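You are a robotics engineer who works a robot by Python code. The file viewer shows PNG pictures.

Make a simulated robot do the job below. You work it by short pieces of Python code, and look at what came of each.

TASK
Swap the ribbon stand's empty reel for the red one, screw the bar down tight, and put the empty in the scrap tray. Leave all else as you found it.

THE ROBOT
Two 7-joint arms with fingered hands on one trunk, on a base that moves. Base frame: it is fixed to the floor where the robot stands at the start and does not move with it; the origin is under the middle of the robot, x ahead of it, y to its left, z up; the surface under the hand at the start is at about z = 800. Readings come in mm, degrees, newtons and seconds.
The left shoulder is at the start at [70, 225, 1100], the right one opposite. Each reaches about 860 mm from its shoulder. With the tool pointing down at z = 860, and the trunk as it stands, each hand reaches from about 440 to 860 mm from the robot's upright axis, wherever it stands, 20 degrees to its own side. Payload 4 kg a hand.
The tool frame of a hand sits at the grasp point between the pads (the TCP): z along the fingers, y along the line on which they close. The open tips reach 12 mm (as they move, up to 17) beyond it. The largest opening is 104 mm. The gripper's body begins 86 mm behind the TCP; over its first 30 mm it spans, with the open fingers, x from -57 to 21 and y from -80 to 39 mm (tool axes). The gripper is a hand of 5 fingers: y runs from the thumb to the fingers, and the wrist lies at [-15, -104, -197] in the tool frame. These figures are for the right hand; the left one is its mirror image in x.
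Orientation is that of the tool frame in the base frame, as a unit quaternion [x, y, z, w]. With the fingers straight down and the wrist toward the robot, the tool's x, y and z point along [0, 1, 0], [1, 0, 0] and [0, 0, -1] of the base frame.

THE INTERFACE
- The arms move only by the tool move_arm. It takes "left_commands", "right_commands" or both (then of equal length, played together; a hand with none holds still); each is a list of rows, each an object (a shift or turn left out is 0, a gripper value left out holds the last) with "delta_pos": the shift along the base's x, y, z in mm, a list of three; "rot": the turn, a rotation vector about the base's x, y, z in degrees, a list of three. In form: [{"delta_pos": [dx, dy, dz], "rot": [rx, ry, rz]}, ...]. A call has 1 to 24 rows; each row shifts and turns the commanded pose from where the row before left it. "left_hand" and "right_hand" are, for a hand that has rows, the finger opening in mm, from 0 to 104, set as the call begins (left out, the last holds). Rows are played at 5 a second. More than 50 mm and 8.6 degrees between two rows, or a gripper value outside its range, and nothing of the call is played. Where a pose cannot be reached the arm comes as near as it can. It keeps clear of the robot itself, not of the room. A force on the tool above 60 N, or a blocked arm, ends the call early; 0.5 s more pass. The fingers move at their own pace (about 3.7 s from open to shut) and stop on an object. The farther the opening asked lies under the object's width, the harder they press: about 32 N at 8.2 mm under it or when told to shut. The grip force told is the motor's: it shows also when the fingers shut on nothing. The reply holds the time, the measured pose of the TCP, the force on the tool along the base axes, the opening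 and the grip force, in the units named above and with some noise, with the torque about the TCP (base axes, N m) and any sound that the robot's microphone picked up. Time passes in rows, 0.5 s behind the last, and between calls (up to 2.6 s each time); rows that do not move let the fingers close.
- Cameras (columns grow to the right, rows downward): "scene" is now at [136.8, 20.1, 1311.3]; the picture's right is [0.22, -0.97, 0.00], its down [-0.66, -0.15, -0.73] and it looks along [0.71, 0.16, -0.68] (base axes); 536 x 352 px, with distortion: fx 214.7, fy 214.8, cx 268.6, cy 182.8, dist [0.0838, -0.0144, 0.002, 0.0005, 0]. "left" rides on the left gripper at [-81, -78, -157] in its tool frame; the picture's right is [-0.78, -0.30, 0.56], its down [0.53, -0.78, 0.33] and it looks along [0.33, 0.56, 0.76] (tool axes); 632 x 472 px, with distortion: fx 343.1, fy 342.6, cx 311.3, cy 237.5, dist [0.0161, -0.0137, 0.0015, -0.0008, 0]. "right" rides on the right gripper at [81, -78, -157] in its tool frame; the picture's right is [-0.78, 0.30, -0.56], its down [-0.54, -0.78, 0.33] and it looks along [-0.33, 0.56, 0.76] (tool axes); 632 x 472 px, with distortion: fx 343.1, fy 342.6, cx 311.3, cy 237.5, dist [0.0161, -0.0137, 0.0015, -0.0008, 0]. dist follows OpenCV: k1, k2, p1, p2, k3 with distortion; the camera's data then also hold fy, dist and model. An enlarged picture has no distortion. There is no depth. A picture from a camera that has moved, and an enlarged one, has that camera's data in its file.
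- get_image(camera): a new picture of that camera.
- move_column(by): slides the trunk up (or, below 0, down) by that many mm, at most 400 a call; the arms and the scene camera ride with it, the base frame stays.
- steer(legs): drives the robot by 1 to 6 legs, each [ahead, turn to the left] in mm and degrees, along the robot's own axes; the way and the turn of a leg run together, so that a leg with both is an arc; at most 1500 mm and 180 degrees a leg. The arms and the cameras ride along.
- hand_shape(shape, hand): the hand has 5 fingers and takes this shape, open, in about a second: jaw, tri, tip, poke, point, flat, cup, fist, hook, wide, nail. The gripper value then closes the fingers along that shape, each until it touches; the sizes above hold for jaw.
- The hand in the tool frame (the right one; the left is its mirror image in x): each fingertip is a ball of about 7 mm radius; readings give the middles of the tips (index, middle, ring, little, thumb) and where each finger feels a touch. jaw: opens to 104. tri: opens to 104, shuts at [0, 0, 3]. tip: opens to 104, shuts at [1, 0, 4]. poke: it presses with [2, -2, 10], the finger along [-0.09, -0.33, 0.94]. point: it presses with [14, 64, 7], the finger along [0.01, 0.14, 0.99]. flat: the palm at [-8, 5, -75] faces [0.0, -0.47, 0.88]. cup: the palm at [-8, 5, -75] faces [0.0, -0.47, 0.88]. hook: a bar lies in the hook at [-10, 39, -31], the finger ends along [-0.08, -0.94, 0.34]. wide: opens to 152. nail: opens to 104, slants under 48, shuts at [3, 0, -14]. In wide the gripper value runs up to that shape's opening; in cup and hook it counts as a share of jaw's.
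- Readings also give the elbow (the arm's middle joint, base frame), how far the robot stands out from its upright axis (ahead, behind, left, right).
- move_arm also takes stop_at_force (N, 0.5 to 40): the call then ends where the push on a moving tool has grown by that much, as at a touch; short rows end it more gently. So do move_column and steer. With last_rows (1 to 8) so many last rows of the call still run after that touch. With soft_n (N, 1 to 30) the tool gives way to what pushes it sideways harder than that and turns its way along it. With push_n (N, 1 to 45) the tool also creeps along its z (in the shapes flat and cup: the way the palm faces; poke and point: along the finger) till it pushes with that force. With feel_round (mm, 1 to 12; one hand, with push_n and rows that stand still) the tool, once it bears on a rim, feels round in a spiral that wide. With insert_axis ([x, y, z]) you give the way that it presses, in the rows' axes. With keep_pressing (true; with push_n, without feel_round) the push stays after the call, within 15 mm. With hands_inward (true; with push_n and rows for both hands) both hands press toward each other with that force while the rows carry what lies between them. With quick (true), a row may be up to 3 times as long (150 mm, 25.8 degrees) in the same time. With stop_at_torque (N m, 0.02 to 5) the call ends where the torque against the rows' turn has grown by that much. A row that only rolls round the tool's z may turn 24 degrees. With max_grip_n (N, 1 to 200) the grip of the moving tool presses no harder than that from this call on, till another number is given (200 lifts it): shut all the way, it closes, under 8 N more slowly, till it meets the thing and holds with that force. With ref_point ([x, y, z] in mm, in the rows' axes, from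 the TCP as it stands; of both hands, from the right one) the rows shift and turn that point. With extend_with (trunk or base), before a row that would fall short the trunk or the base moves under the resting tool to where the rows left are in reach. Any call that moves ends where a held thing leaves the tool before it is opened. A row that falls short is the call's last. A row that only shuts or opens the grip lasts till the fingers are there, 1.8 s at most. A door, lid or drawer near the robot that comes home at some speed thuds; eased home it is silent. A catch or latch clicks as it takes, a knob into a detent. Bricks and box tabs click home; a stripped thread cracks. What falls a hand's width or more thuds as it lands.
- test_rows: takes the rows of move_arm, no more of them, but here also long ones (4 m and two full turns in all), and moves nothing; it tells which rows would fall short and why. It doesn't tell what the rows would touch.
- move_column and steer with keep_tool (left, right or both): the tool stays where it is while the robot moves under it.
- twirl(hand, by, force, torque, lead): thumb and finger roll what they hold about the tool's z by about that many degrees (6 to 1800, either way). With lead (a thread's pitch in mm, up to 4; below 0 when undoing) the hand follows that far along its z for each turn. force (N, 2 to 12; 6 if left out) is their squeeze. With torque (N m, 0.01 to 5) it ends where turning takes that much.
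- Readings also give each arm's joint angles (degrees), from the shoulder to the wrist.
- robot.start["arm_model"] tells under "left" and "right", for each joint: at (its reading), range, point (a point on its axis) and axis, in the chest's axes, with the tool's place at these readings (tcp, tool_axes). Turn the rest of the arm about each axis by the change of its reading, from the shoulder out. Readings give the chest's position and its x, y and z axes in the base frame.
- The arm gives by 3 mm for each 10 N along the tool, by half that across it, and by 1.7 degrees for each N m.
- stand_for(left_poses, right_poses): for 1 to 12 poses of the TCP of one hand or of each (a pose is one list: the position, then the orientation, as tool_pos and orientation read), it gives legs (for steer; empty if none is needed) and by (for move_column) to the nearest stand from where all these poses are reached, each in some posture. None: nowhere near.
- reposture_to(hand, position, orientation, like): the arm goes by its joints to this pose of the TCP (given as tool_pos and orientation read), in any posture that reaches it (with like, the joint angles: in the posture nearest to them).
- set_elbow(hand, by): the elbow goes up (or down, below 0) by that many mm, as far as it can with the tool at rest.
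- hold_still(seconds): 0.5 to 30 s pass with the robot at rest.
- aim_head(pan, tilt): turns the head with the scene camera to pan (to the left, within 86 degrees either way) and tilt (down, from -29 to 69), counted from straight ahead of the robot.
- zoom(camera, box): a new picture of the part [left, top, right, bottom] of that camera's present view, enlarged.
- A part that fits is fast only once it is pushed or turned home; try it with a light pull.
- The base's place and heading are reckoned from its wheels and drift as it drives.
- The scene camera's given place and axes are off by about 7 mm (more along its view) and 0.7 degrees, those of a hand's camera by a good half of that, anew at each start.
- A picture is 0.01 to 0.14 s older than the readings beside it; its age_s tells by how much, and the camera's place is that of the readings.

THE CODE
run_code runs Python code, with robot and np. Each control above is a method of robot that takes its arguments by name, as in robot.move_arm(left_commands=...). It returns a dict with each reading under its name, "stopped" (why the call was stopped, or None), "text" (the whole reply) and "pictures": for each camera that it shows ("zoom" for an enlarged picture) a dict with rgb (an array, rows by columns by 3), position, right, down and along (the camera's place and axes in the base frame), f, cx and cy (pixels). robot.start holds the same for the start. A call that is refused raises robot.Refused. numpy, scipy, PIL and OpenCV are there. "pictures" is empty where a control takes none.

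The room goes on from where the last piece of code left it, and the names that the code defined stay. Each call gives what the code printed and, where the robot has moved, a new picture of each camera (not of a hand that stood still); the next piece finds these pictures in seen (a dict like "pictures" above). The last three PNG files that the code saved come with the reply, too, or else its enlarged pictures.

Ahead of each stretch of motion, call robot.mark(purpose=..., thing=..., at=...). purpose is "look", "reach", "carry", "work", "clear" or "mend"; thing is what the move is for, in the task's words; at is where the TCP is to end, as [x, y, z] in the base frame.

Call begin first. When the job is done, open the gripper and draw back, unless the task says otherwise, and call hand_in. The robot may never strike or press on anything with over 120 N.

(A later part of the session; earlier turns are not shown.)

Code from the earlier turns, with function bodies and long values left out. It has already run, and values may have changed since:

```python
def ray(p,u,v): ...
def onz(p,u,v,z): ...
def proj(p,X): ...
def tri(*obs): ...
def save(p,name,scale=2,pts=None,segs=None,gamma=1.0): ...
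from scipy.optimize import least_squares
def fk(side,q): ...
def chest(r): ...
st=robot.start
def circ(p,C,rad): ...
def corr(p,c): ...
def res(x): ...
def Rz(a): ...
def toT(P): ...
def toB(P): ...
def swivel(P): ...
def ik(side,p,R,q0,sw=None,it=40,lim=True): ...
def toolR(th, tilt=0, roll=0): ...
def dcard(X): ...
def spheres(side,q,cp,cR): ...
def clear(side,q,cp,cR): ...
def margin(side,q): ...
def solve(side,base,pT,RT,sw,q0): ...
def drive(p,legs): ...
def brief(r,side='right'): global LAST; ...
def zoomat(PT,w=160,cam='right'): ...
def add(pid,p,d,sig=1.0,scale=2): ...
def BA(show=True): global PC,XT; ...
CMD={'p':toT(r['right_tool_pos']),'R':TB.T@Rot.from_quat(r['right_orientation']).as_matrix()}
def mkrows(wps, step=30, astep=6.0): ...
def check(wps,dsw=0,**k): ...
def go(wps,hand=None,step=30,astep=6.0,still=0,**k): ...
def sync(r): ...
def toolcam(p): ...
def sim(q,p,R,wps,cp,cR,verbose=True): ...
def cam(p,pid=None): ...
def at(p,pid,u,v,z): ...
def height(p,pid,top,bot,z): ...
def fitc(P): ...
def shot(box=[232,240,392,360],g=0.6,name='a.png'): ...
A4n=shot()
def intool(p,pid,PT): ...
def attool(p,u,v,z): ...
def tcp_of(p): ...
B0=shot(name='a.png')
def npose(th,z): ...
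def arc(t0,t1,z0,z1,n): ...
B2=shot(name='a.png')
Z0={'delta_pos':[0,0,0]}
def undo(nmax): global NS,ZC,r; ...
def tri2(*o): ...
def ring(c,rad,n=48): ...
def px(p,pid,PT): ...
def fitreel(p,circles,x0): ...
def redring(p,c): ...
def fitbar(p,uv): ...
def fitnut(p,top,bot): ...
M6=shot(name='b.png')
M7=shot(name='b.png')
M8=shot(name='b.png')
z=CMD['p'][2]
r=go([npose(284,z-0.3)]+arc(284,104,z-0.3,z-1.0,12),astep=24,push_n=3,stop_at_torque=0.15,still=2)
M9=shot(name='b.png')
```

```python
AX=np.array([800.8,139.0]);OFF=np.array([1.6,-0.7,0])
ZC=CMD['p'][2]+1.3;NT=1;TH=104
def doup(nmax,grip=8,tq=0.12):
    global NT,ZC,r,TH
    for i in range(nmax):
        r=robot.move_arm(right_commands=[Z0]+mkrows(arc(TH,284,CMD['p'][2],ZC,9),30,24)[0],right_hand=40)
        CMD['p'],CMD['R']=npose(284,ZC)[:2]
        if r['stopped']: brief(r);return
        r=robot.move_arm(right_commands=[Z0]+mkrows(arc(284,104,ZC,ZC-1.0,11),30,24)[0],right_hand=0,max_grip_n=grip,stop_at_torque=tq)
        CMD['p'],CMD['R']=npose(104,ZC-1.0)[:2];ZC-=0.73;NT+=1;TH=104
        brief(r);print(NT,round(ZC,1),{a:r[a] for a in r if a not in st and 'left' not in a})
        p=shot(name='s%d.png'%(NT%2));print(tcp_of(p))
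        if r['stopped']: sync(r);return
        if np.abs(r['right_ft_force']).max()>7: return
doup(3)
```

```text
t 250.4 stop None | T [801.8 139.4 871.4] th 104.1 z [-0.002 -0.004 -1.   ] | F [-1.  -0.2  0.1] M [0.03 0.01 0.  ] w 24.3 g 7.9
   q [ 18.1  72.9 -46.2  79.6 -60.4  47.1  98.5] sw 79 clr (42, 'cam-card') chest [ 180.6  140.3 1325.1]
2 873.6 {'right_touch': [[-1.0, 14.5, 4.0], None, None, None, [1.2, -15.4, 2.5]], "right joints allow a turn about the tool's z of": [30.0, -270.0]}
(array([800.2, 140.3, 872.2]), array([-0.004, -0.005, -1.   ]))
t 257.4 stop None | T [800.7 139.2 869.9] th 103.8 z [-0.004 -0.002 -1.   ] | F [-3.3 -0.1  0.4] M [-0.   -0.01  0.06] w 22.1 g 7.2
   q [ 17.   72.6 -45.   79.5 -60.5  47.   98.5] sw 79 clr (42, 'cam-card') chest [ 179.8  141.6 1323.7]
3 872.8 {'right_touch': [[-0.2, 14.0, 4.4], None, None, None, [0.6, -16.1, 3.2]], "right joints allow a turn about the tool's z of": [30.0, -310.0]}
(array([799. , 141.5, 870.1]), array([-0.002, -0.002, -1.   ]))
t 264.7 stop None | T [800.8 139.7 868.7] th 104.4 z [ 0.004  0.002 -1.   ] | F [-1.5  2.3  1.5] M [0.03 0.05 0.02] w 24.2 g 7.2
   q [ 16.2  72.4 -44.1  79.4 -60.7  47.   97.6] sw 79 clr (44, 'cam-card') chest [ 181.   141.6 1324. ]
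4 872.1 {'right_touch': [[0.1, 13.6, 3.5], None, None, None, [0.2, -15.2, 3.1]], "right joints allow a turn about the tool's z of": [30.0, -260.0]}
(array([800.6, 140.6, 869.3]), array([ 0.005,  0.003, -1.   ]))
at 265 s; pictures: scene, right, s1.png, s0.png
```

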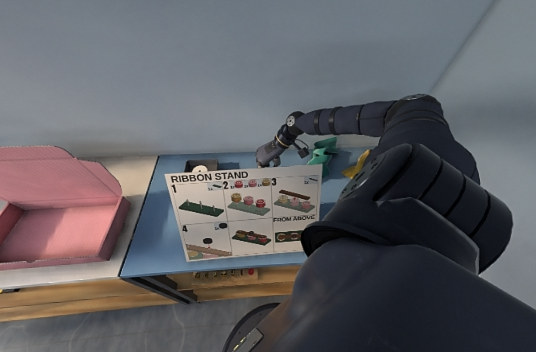

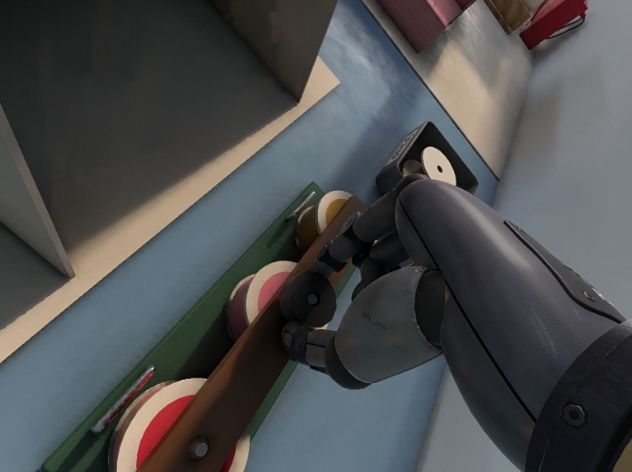

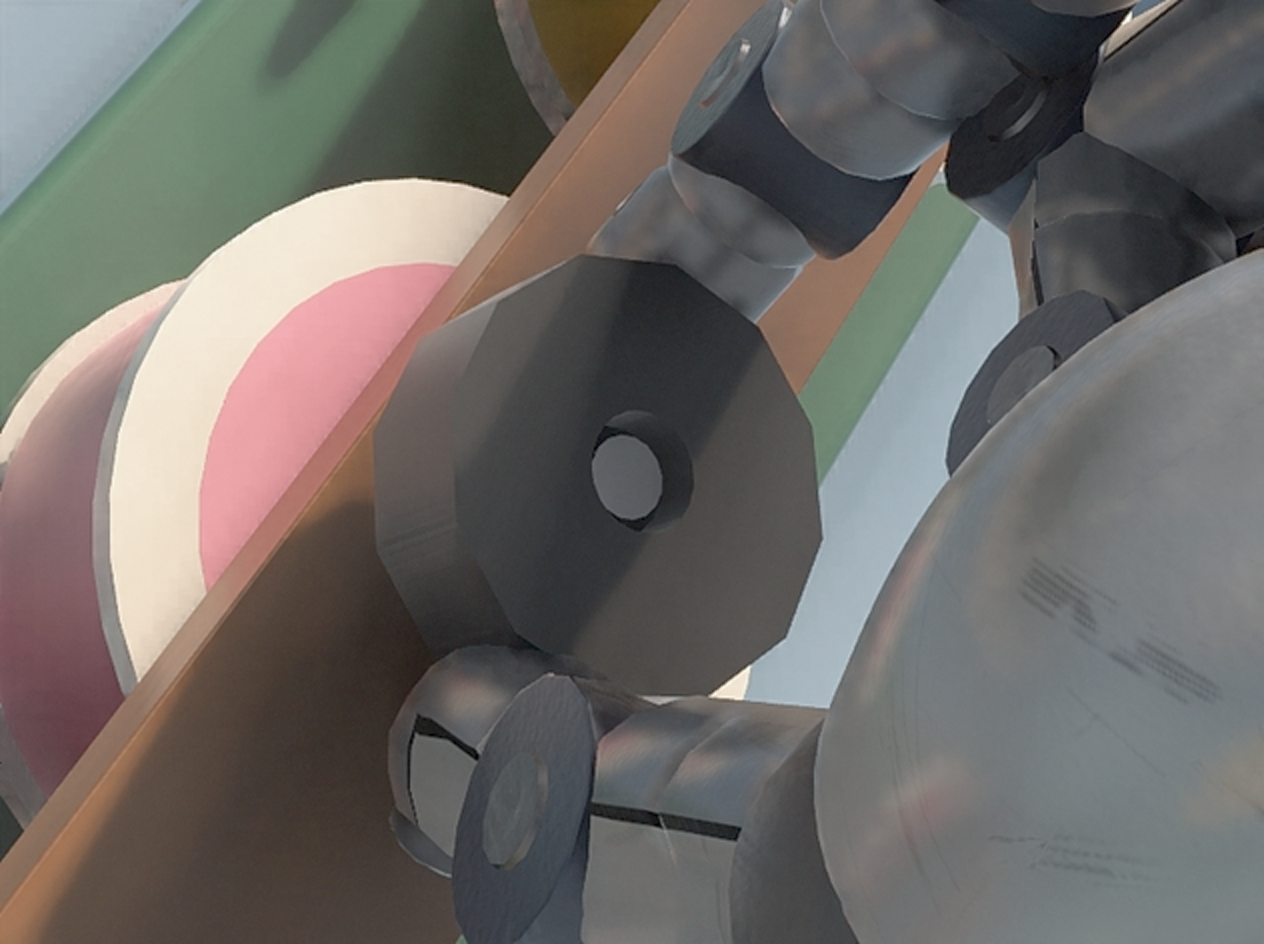

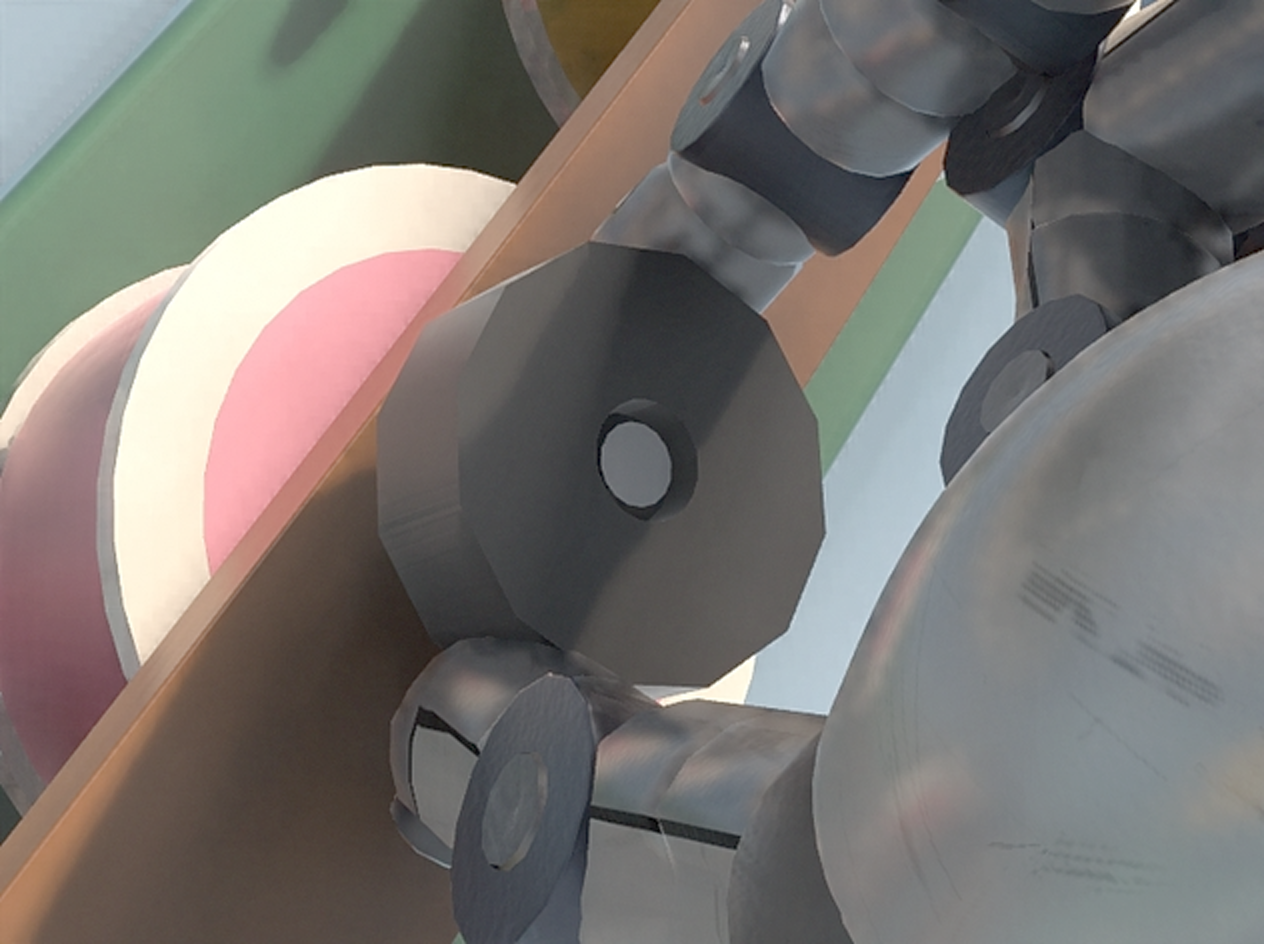

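```python
ZC+=1.7;AX=np.array([800.6,139.1]);OFF=np.array([1.4,-0.8,0])
doup(3)
```

```text
t 272.1 stop None | T [801.2 140.8 869.7] th 104.2 z [-0.006  0.002 -1.   ] | F [-3.8  2.4  1. ] M [-0.01  0.03 -0.03] w 24.6 g 8.2
   q [ 16.   72.2 -43.4  79.1 -60.6  47.7  98.2] sw 80 clr (43, 'cam-card') chest [ 180.2  141.5 1325.2]
5 873.1 {'right_touch': [[0.1, 14.1, 4.6], None, None, None, [1.8, -15.8, 2.5]], "right joints allow a turn about the tool's z of": [30.0, -310.0]}
(array([799.4, 139.6, 870.8]), array([-0.008,  0.004, -1.   ]))
t 279.2 stop None | T [800.7 141.4 868.5] th 104.2 z [-0.006 -0.002 -1.   ] | F [-0.7  1.8  0.5] M [ 0.05 -0.01  0.06] w 25.6 g 8.1
   q [ 16.   71.9 -43.3  79.1 -61.5  47.7  98.6] sw 80 clr (44, 'cam-card') chest [ 181.8  142.4 1325.3]
6 872.3 {'right_touch': [[0.7, 14.9, 4.7], None, None, None, [-0.2, -15.4, 2.6]], "right joints allow a turn about the tool's z of": [30.0, -260.0]}
(array([800.4, 139.8, 867.7]), array([-0.005, -0.004, -1.   ]))
t 286.5 stop None | T [801.1 140.2 867.4] th 104.1 z [ 0.  0. -1.] | F [-0.4  1.7  2.5] M [0.12 0.07 0.08] w 23.7 g 7.7
   q [ 15.6  71.9 -43.   79.1 -61.3  47.5  98.1] sw 80 clr (44, 'cam-card') chest [ 180.3  140.8 1324.1]
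7 871.6 {'right_touch': [[0.6, 17.4, 6.6], None, None, None, [1.0, -15.4, 3.1]], "right joints allow a turn about the tool's z of": [30.0, -260.0]}
(array([800. , 139.9, 868.6]), array([-0.001,  0.002, -1.   ]))
at 286 s; pictures: scene, s0.png, s1.png
```

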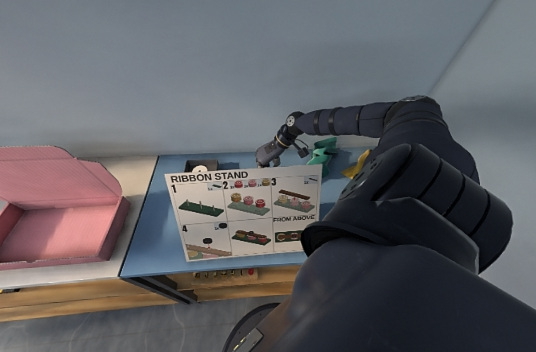

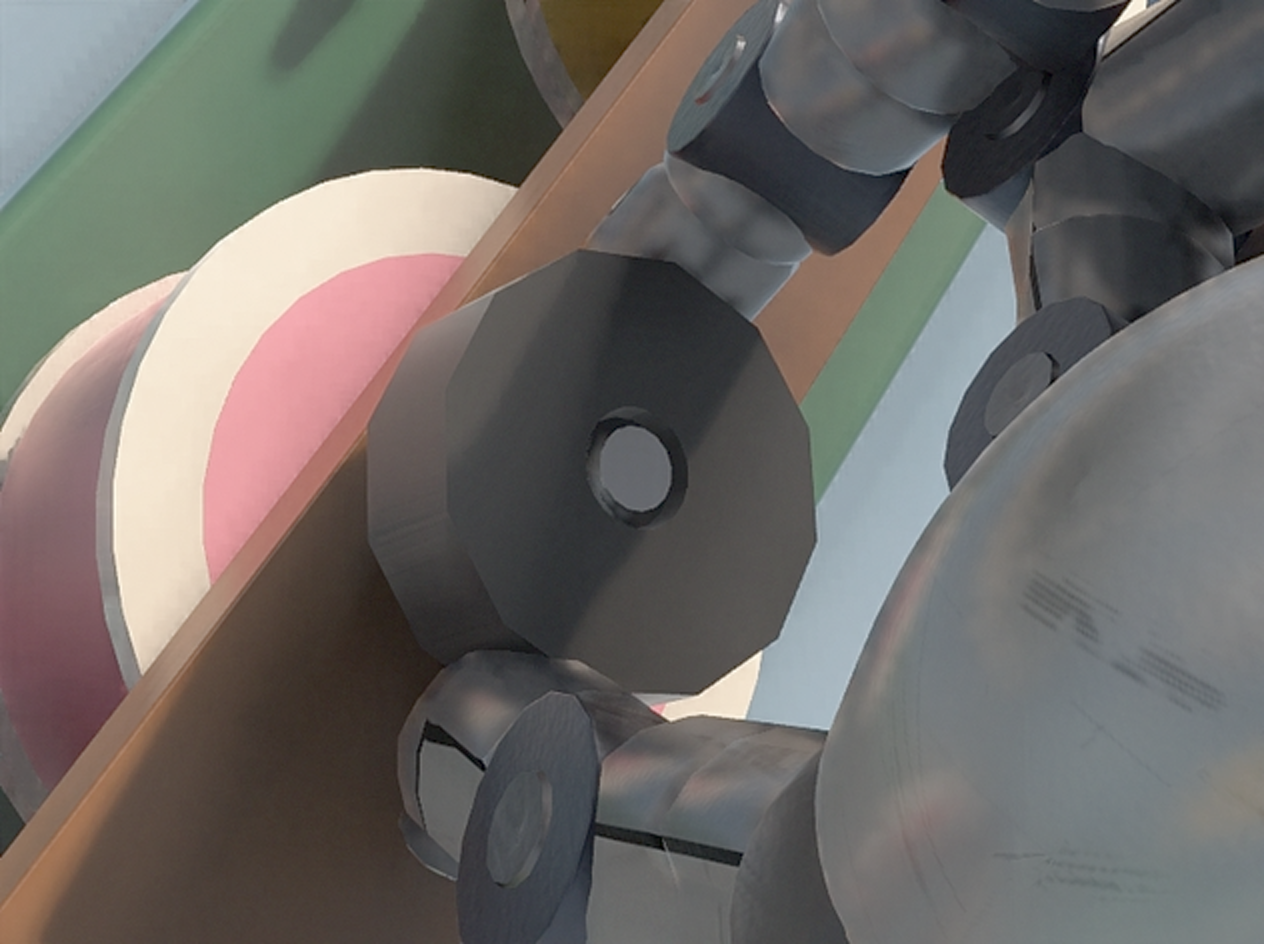

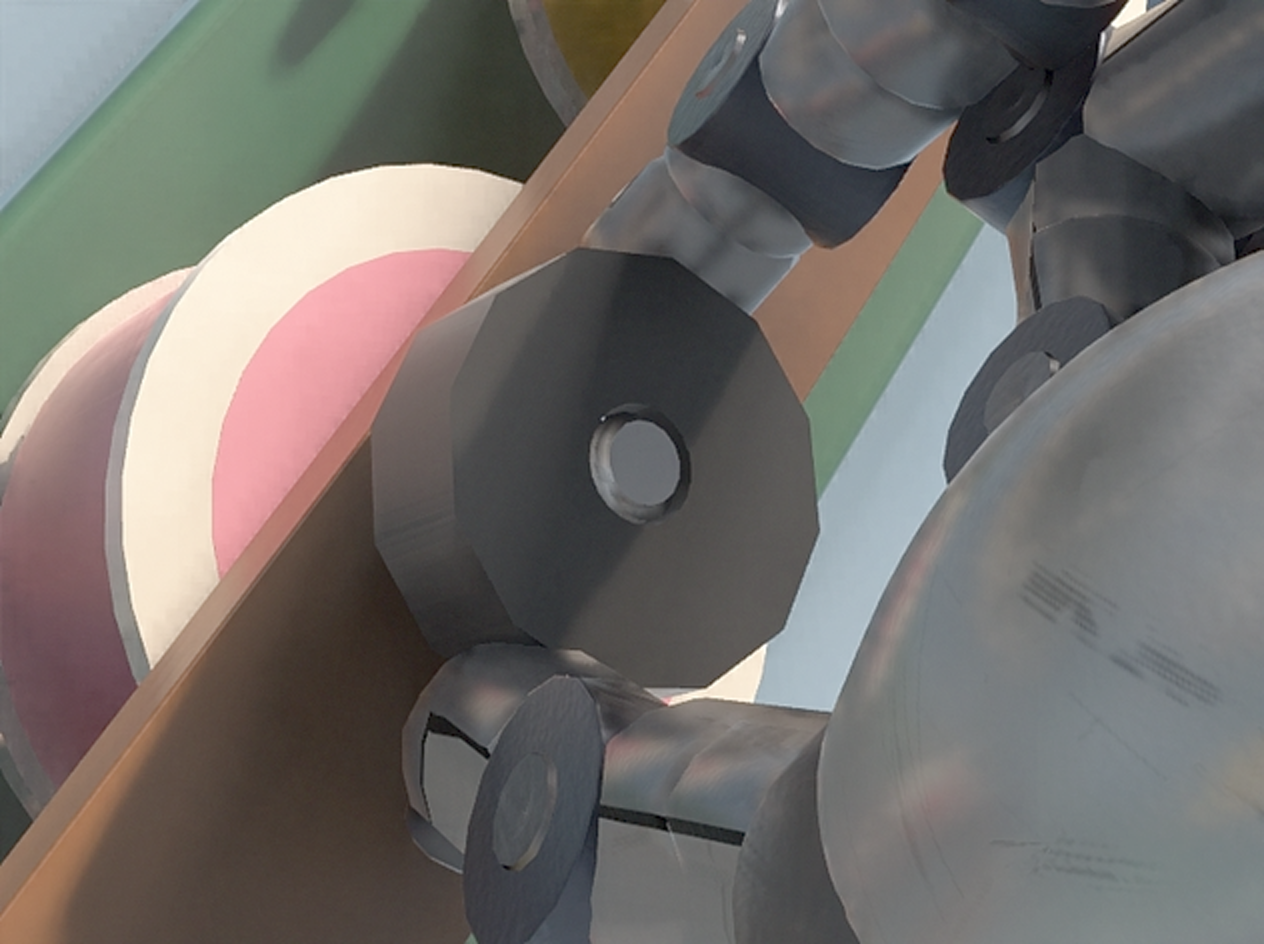

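```python
ZC+=2.0
doup(1,grip=10,tq=0.12)
```

```text
t 293.6 stop None | T [801.3 140.9 869.7] th 104.2 z [-0.002  0.    -1.   ] | F [-0.1  2.2 -0.2] M [ 0.05  0.02 -0.01] w 25.2 g 10.0
   q [ 13.8  71.3 -40.2  79.2 -62.8  48.4  98.8] sw 81 clr (44, 'cam-card') chest [ 181.7  141.  1324.9]
8 872.9 {'right_touch': [[0.6, 14.6, 3.7], None, None, None, [0.5, -14.9, 3.7]], "right joints allow a turn about the tool's z of": [30.0, -260.0]}
(array([799.7, 138.7, 869.6]), array([-0.002, -0.001, -1.   ]))
at 294 s; pictures: scene, s0.png
```

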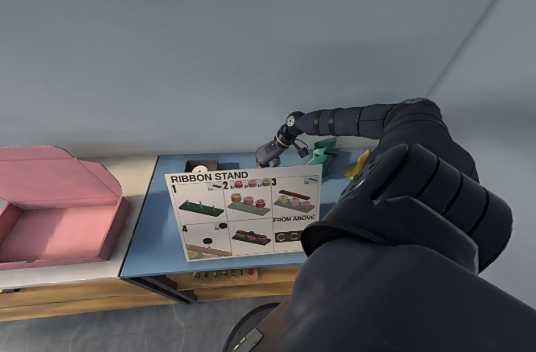

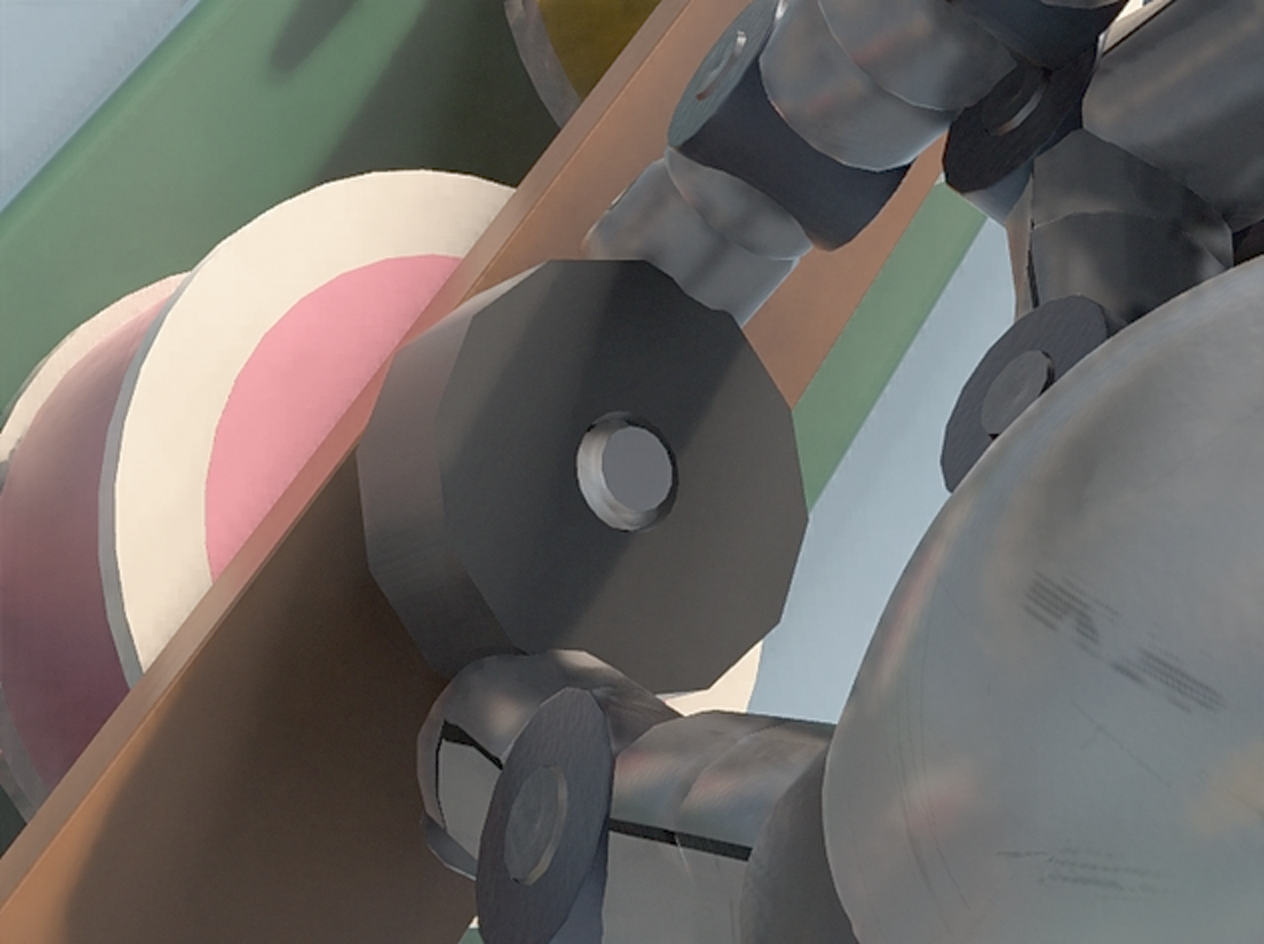

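```python
z=CMD['p'][2]
r=go([(CMD['p'],None)]+arc(104,166,z,z,4),hand=38,astep=24)
r=go([],hand=0,max_grip_n=22,still=3)
T0=shot(name='a.png');print(tcp_of(T0),intool(T0,None,XT['pinM']))
r=go(arc(166,118,z,z-0.2,16),stop_at_torque=0.2);print(r['text'][-250:])
T1=shot(name='b.png');print(tcp_of(T1),intool(T1,None,XT['pinM']))
T1f=robot.get_image(camera='right')['pictures']['right'];save(cam(T1f),'c.png',pts=toB(np.array(list(XT.values()))))
```

```text
t 295.9 stop None | T [799.  139.3 868.1] th 166.8 z [ 0.004 -0.003 -1.   ] | F [-0.9  0.3 -0.6] M [-0.04  0.    0.01] w 37.8 g 0.0
   q [ 38.1  55.2 -50.2  57.4 -80.6  93.6  50.7] sw 98 clr (31, 'wrist-back') chest [ 181.8  141.5 1325. ]
   cmd [800.2 140.7 872.6] {"right joints allow a turn about the tool's z of": [90.0, -200.0]}
t 297.8 stop None | T [799.5 139.5 868. ] th 166.5 z [ 0.003  0.004 -1.   ] | F [0.6 1.7 0.2] M [-0.03  0.02  0.01] w 24.2 g 21.9
   q [ 38.1  55.2 -50.1  57.2 -80.4  93.5  50.7] sw 98 clr (30, 'wrist-back') chest [ 181.8  141.  1325. ]
   cmd [800.2 140.7 872.6] {'left_mean force': [0.15, 0.11, 0.14], 'right_mean force': [0.12, 0.41, 0.12], 'right_touch': [[4.7, 13.7, 3.9], None, None, None, [-2.4, -15.3, 1.7]], "right joints allow a turn about the tool's z of": [90.0, -200.0]}
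(array([798.1, 139.3, 868.8]), array([ 0.001,  0.001, -1.   ])) [-0.2 -1.1 -3.8]
t 301.5 stop None | T [802.5 140.4 867.7] th 118.8 z [ 0.004  0.    -1.   ] | F [3.2 2.9 0. ] M [0.02 0.   0.1 ] w 23.8 g 21.9
   q [ 19.8  67.2 -41.2  72.9 -65.2  61.5  86.6] sw 87 clr (64, 'fore-card') chest [ 181.5  141.1 1325.4]
   cmd [801.5 140.5 872.4] {'right_touch': [[3.5, 15.6, 3.9], None, None, None, [3.1, -14.8, 2.8]], "right joints allow a turn about the tool's z of": [40.0, -250.0]}
, 120.0]
robot x, y, heading: [127.7, 194.5, 65.3]
stands out: [496.0, 270.0, 624.0, 614.0]
chest position: [126.3, 192.1, 1325.4]
chest axes: [[0.4229, 0.9062, -0.0009], [-0.9062, 0.4229, 0.0002], [0.0006, 0.0008, 1.0]]
head pan, tilt: [-50.0, 54.9]
(array([802.1, 140.3, 867.7]), array([ 0.004, -0.002, -1.   ])) [ 3.1  0.4 -5. ]
at 301 s; pictures: scene, right, a.png, b.png, c.png
```

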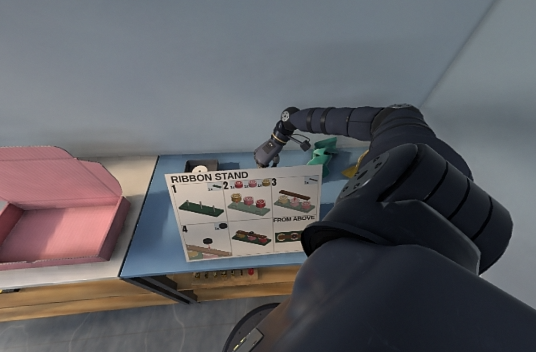

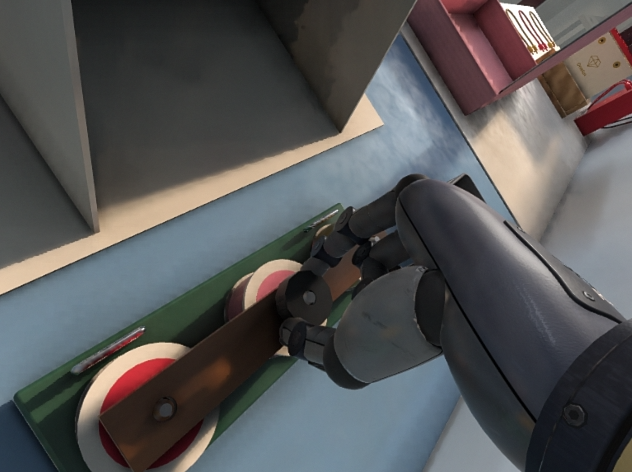

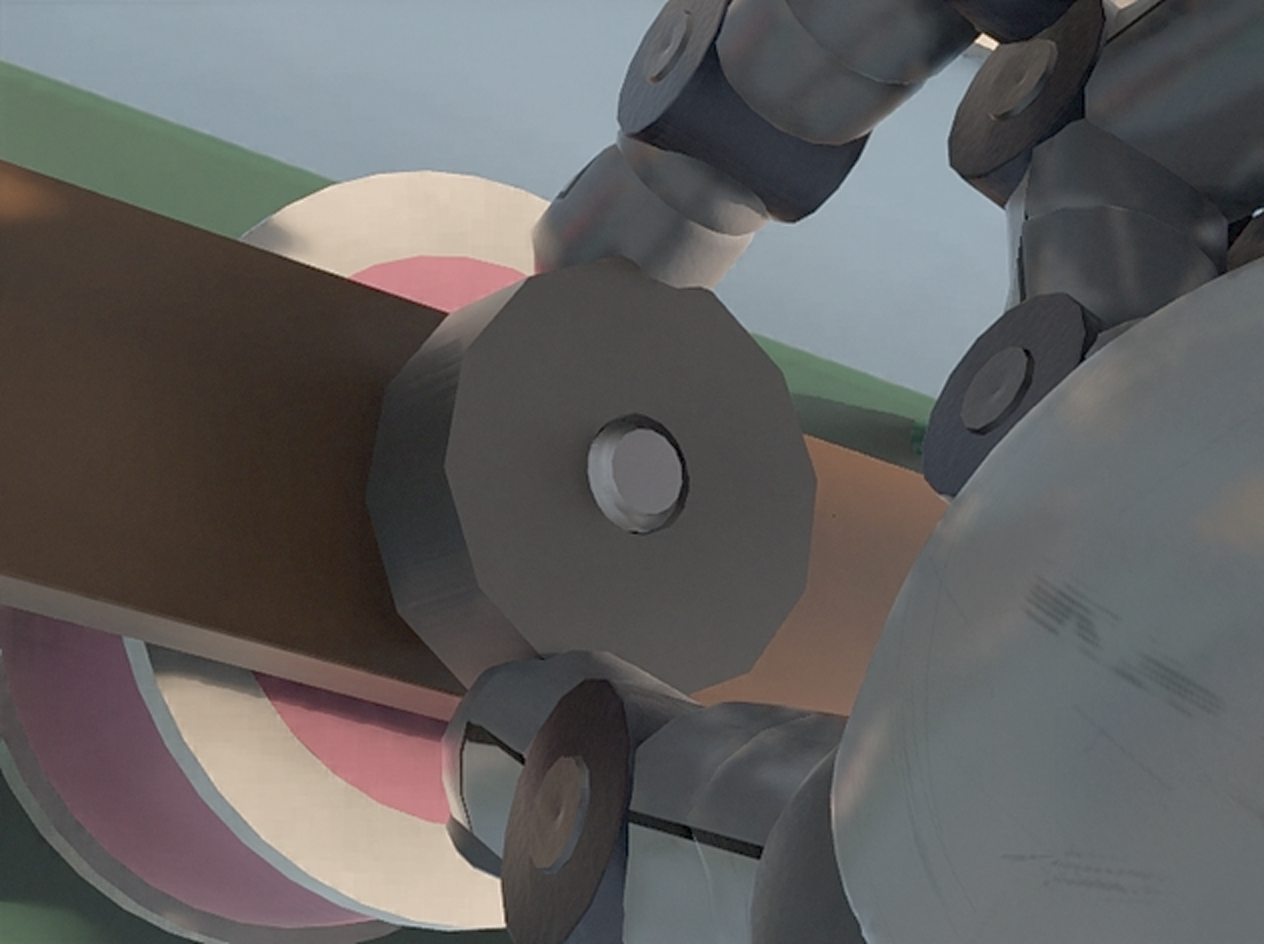

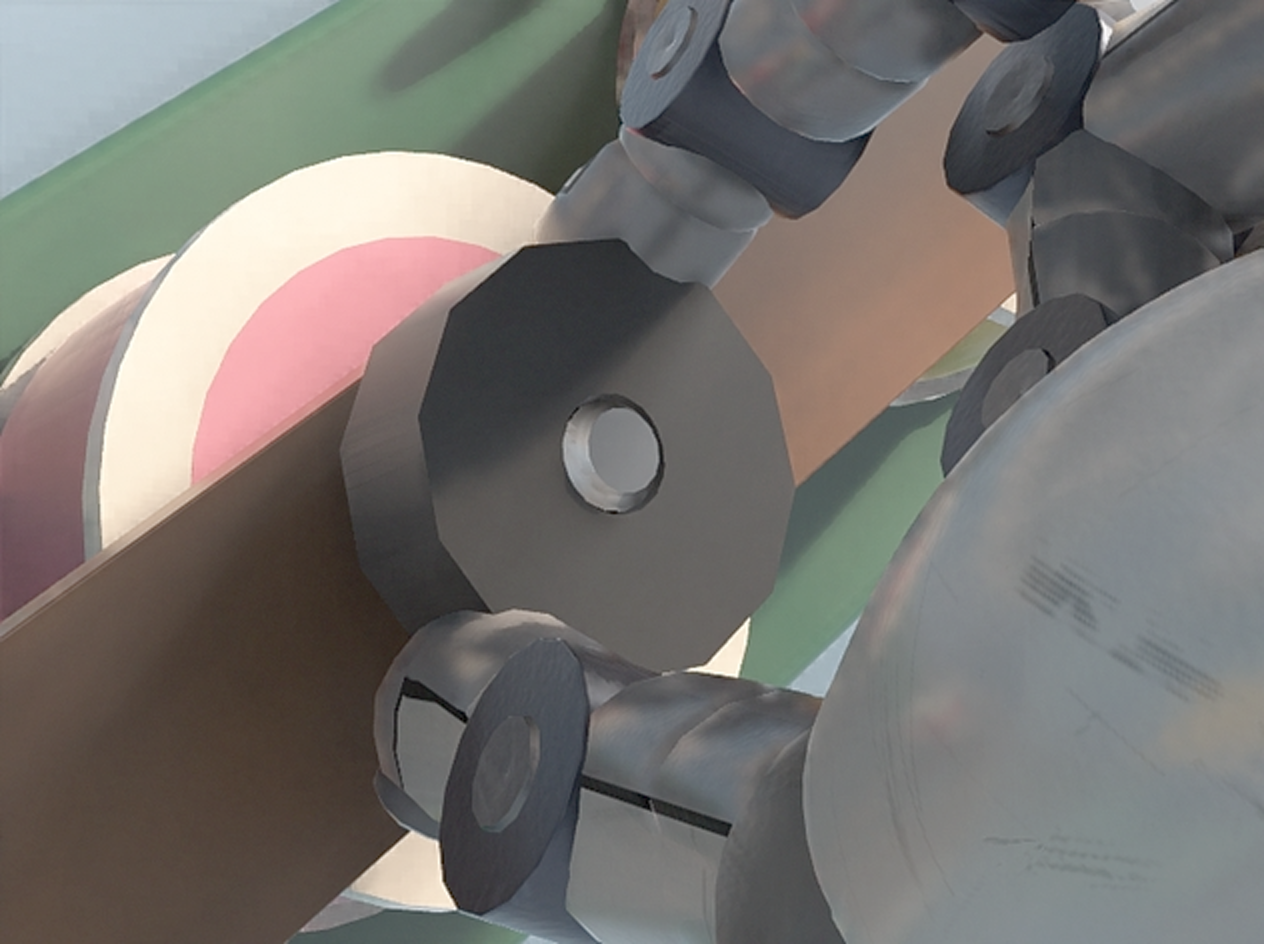

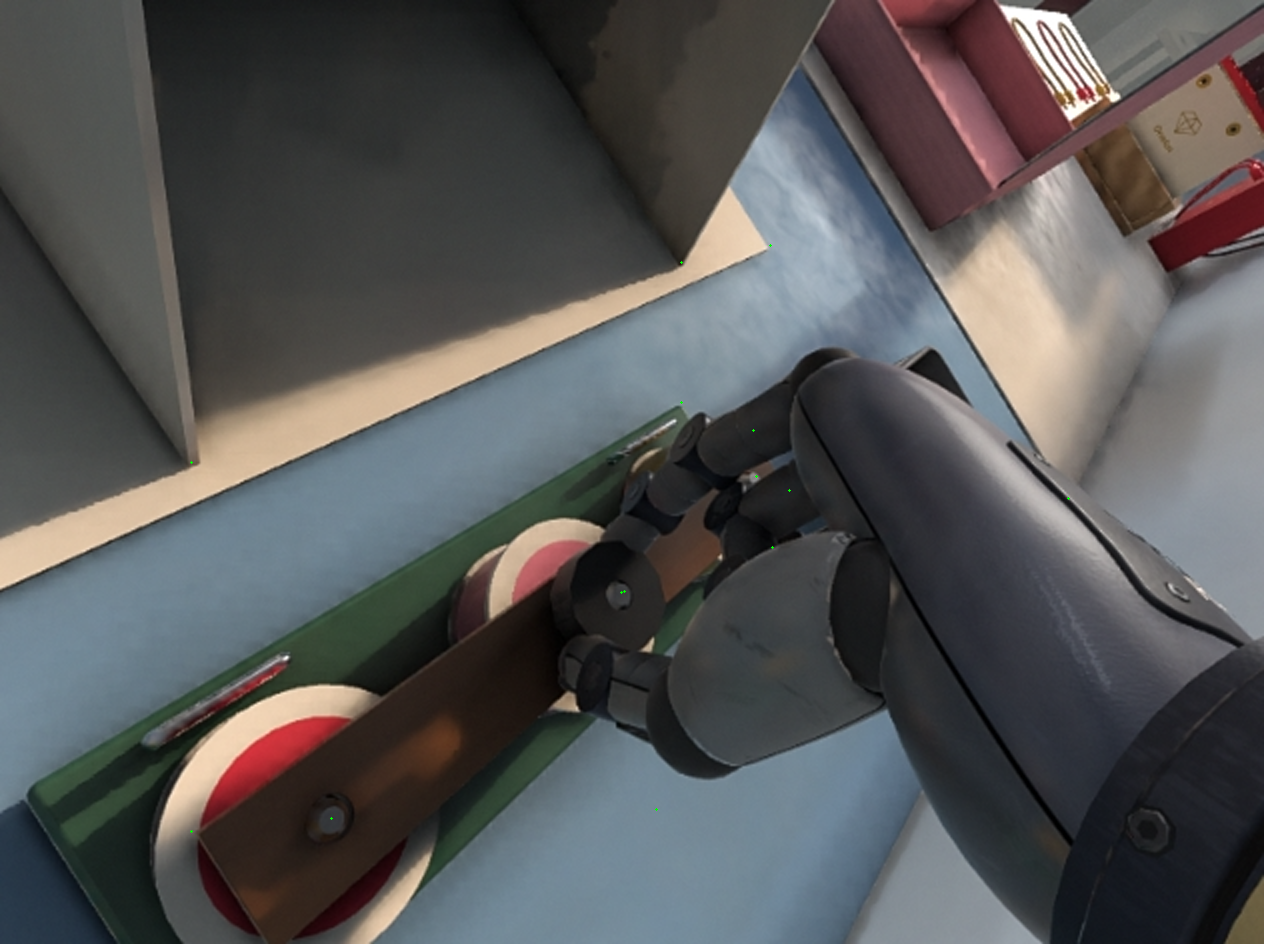

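```python
def nutangle(p,pts):
    V=np.array([at(p,None,u,v,871) for u,v in pts]);c=fitc(V)[0][:2];a=np.arctan2(V[:,1]-c[1],V[:,0]-c[0]);return round(np.degrees(np.angle(np.exp(12j*a).mean()))/12,1)
print('start',nutangle(A4n,[(577,271),(669,272),(757,327),(815,420),(833,531),(803,637),(733,702),(635,710),(538,654),(474,547),(462,430),(502,327)]))
print('T0',nutangle(T0,[(527,278),(615,255),(710,290),(783,371),(818,480),(806,589),(750,671),(478,581),(445,466),(464,353)]))
print('T1',nutangle(T1,[(524,245),(620,238),(710,287),(773,377),(795,486),(772,595),(704,667),(440,538),(418,418),(449,310)]))
z=CMD['p'][2]
r=go(arc(118,104,z,z-0.05,10),stop_at_torque=0.2,still=2);print(r['right_fingertips'])
T2=shot(name='b.png');print(tcp_of(T2),intool(T2,None,XT['pinM']))
```

```text
start -0.6
T0 13.3
T1 -12.0
t 304.0 stop None | T [801.1 139.2 868.3] th 104.9 z [ 0.006 -0.002 -1.   ] | F [2.6 0.2 0.6] M [0.03 0.01 0.18] w 22.2 g 21.5
   q [ 14.1  71.5 -40.7  79.3 -62.9  48.4  98.2] sw 81 clr (45, 'cam-card') chest [ 182.6  142.2 1326.3]
   cmd [801.8 140.2 872.4] {'left_mean force': [-0.12, -0.31, -0.06], 'right_mean force': [1.82, 1.49, 0.24], 'right_touch': [[2.2, 14.9, 4.6], None, None, None, [0.3, -16.0, 2.3]], "right joints allow a turn about the tool's z of": [30.0, -260.0]}
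[[1.7, 18.9, 3.7], [-7.9, -2.1, -58.5], [-26.8, -4.4, -66.2], [-36.6, -5.8, -70.0], [1.3, -18.5, 3.0]]
(array([799.4, 139.5, 868.5]), array([ 0.003, -0.003, -1.   ])) [ 0.3 -0.3 -4.1]
at 304 s; pictures: scene, right, b.png
```

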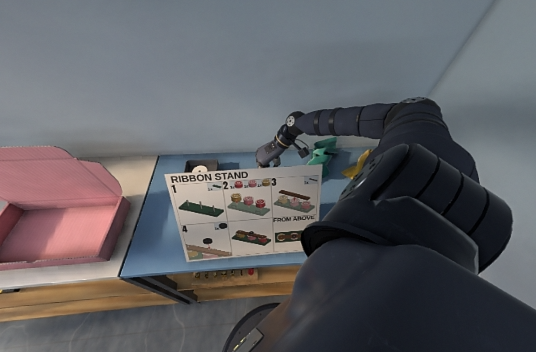

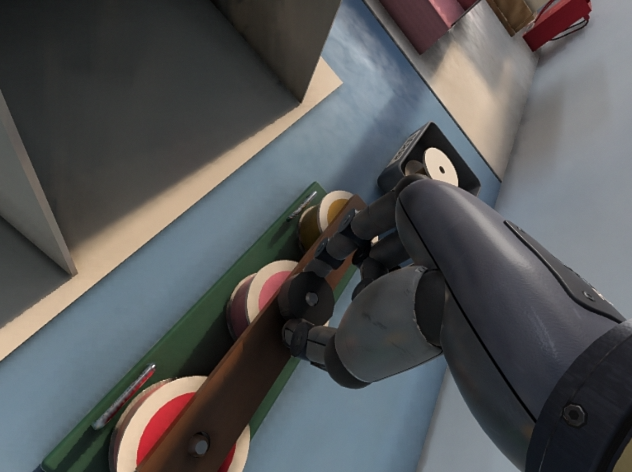

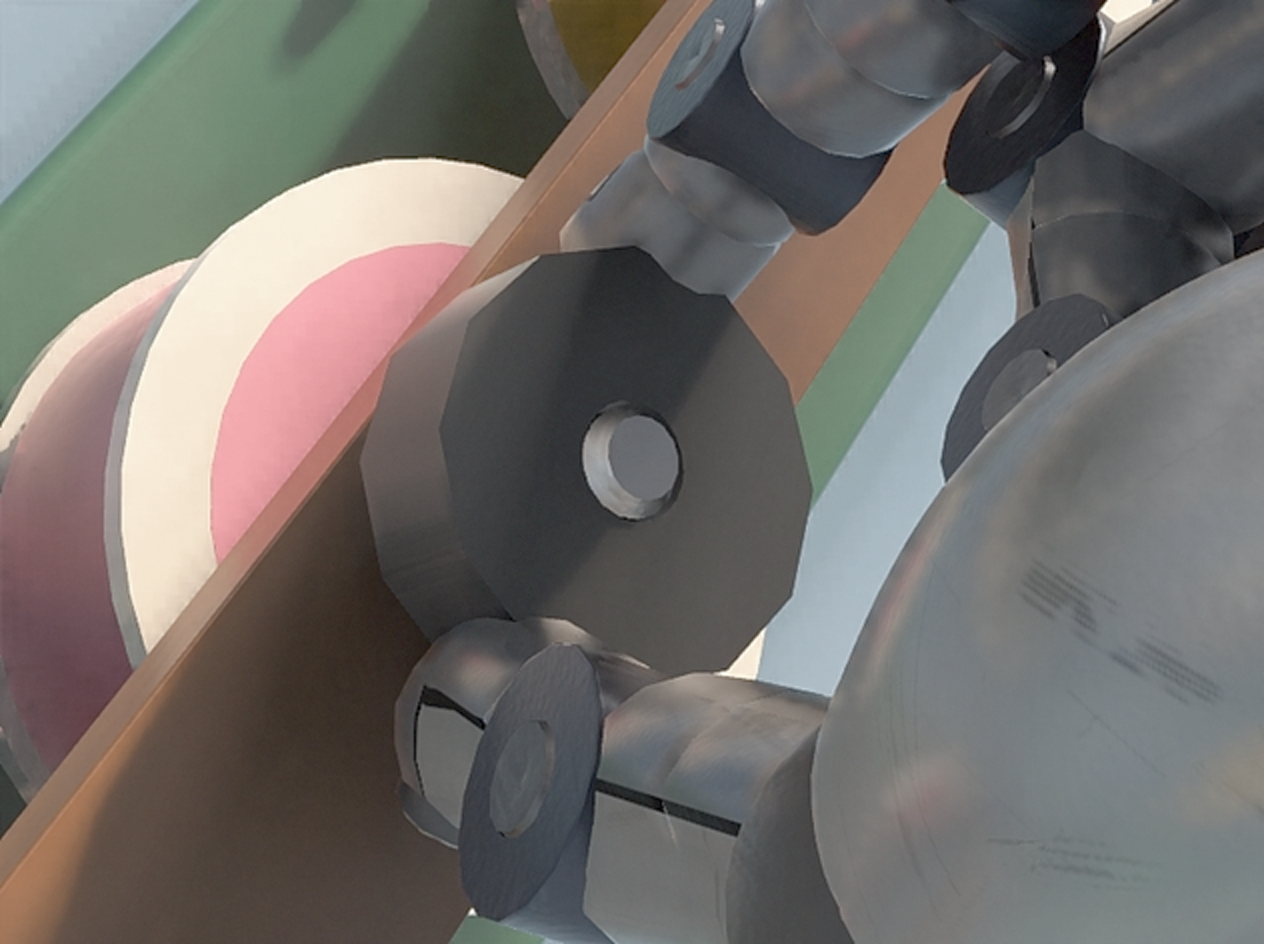

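```python
from scipy.ndimage import map_coordinates,gaussian_filter
def edgefit(p,c0,z,rad,angs,band=0.35):
    g=gaussian_filter(np.sqrt(p['rgb'].astype(float).mean(2)),0.7);c=np.array(c0[:2],float);cm=cam(p)
    for it in range(3):
        P=[]
        for a in np.radians(angs):
            t=np.linspace(rad-band,rad+band,57);Q=np.c_[c[0]+t*np.cos(a),c[1]+t*np.sin(a),0*t+z];uv=proj(cm,toB(Q))
            v=np.abs(np.gradient(map_coordinates(g,[uv[:,1],uv[:,0]],order=3)));P.append(Q[v.argmax(),:2])
        P=np.array(P);s=least_squares(lambda x:np.linalg.norm(P-x[:2],axis=1)-x[2],[*c,rad],loss='cauchy',f_scale=0.03);c=s.x[:2]
    return s.x
def protr(p,hole,stud):
    A=np.arange(0,360,4);h=edgefit(p,at(p,None,*hole,871),871,4.3,A);s=edgefit(p,at(p,None,*stud,871),871,3.05,A)
    o=toT(cam(p)['position']);d=h[:2]-o[:2];k=np.linalg.norm(d)/(o[2]-871);d/=np.linalg.norm(d)
    return round((s[:2]-h[:2])@d/k,2),h[2].round(2),s[2].round(2)
print('start',protr(A4n,(653,482),(663,479)),protr(B0,(621.5,482),(633,478.5)),'half turn off',protr(B2,(615,481),(620,479.5)))
print('T0',protr(T0,(638,473.5),(647,471)),'T1',protr(T1,(613,454),(624,450)),'T2',protr(T2,(633,461),(644,457)))
print('T2 angle',nutangle(T2,[(541,254),(635,245),(728,292),(790,382),(812,490),(791,597),(724,671),(464,548),(439,430),(468,320)]))
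z=CMD['p'][2];check(arc(104,90,z,z,10))
r=go(arc(104,90,z,z-0.05,10),stop_at_torque=0.2,still=2);print(r['right_fingertips'])
T3=shot(name='b.png');print(tcp_of(T3),intool(T3,None,XT['pinM']))
```

```text
start (np.float64(1.13), np.float64(4.31), np.float64(3.0)) (np.float64(1.14), np.float64(4.31), np.float64(3.0)) half turn off (np.float64(0.48), np.float64(4.34), np.float64(3.02))
T0 (np.float64(1.07), np.float64(4.28), np.float64(3.01)) T1 (np.float64(1.23), np.float64(4.24), np.float64(2.99)) T2 (np.float64(1.27), np.float64(4.28), np.float64(2.99))
T2 angle 5.0
fixed 10 rows; worst (22, 'cam-card', [802.0, 140.0, 872.0]) err 0.1 q [  1.  73. -29.  86. -70.  38. 116.] sw 81
minnorm 10 rows; worst (22, 'cam-card', [802.0, 140.0, 872.0]) err 0.1 q [ 10.  76. -42.  86. -63.  34. 113.] sw 75
every row is in reach
right fingertips at the last pose, as now bent (base frame): [[705.0, 408.0, 865.0], [721.0, 392.0, 927.0], [739.0, 396.0, 935.0], [750.0, 397.0, 939.0], [719.0, 372.0, 866.0]]
t 307.1 stop None | T [801.1 139.4 868.2] th 90.9 z [ 0.001 -0.008 -1.   ] | F [ 1.  -0.5 -0.2] M [-0.05  0.03  0.24] w 22.1 g 22.2
   q [ 10.7  75.3 -42.4  85.4 -64.   35.1 112.9] sw 75 clr (24, 'cam-card') chest [ 182.7  142.3 1326.3]
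   cmd [802.  139.9 872.3] {'left_mean force': [-0.07, -0.17, -0.28], 'right_mean force': [1.44, 0.91, -0.11], 'right_touch': [[1.3, 14.5, 3.6], None, None, None, [2.0, -15.3, 3.0]], "right joints allow a turn about the tool's z of": [10.0, -280.0]}
[[1.0, 19.0, 4.0], [-7.9, -2.1, -58.5], [-26.8, -4.4, -66.2], [-36.6, -5.8, -70.0], [2.7, -19.9, 3.2]]
(array([800.1, 140.4, 868.5]), array([ 0.   , -0.007, -1.   ])) [ 0.9 -1.2 -4.1]
at 307 s; pictures: scene, right, b.png
```

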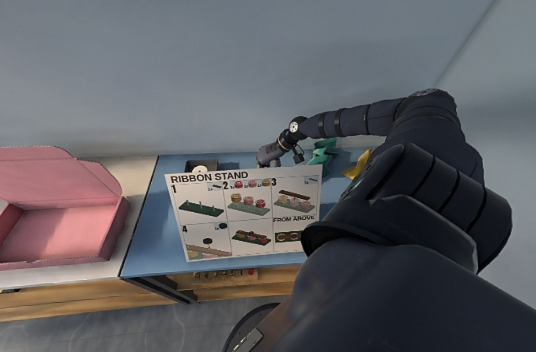

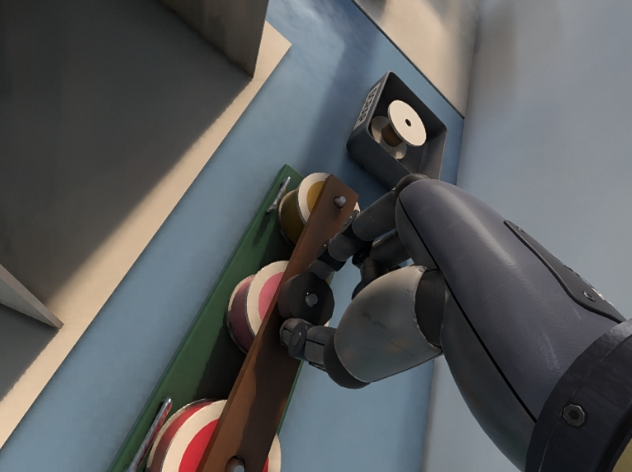

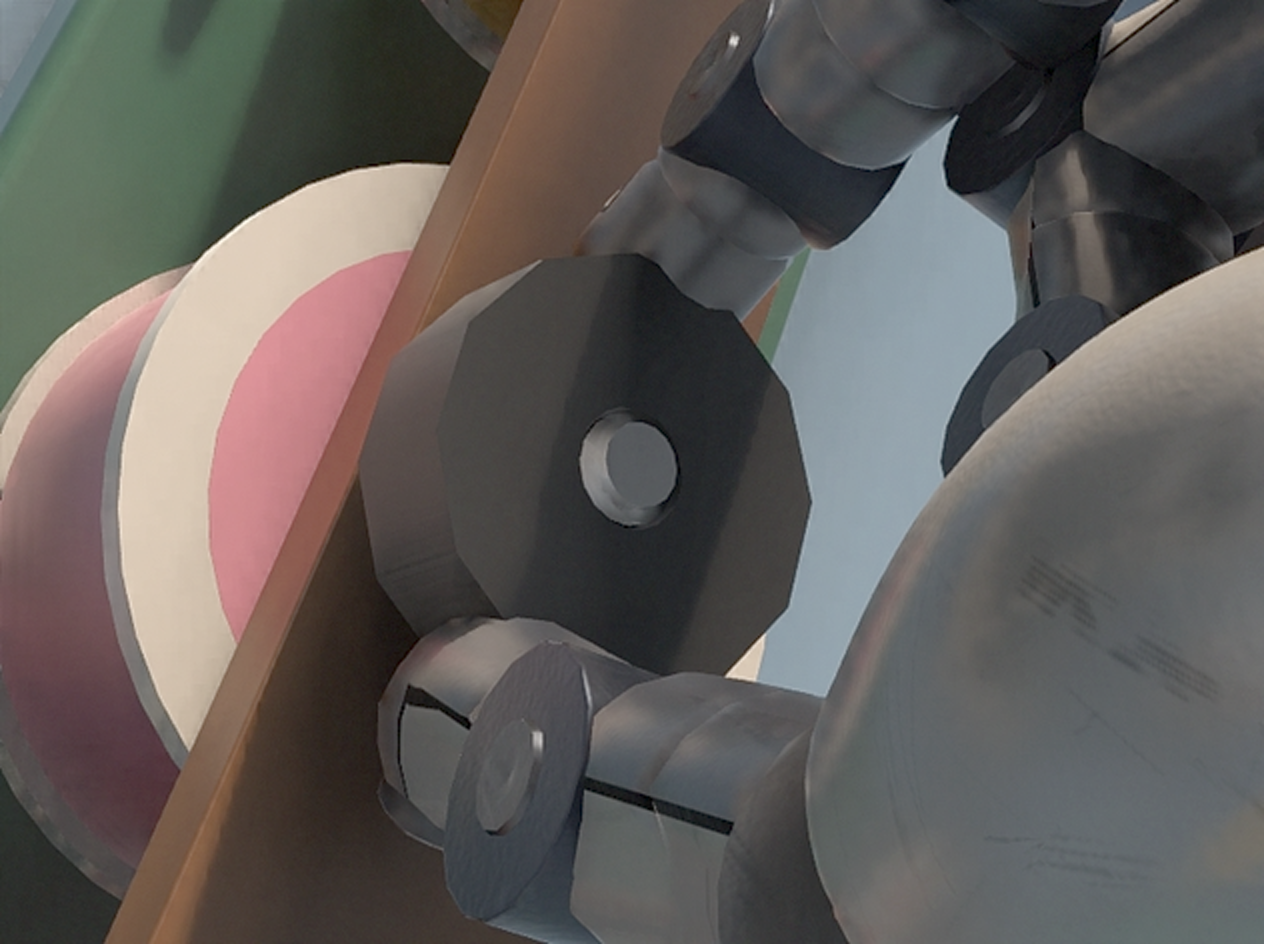

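```python
import inspect
print(CMD)
r=robot.get_image(camera="right")
print(r["text"][:1500])
from PIL import Image
Image.fromarray(r["pictures"]["right"]["rgb"]).save("now_right.png")
```

```text
{'p': array([802.  , 139.9 , 872.32]), 'R': array([[-1.00000000e+00,  2.24016932e-16,  0.00000000e+00],
       [ 2.26187959e-16,  1.00000000e+00,  0.00000000e+00],
       [ 0.00000000e+00,  0.00000000e+00, -1.00000000e+00]])}
taken
at 307 s; pictures: now_right.png
```

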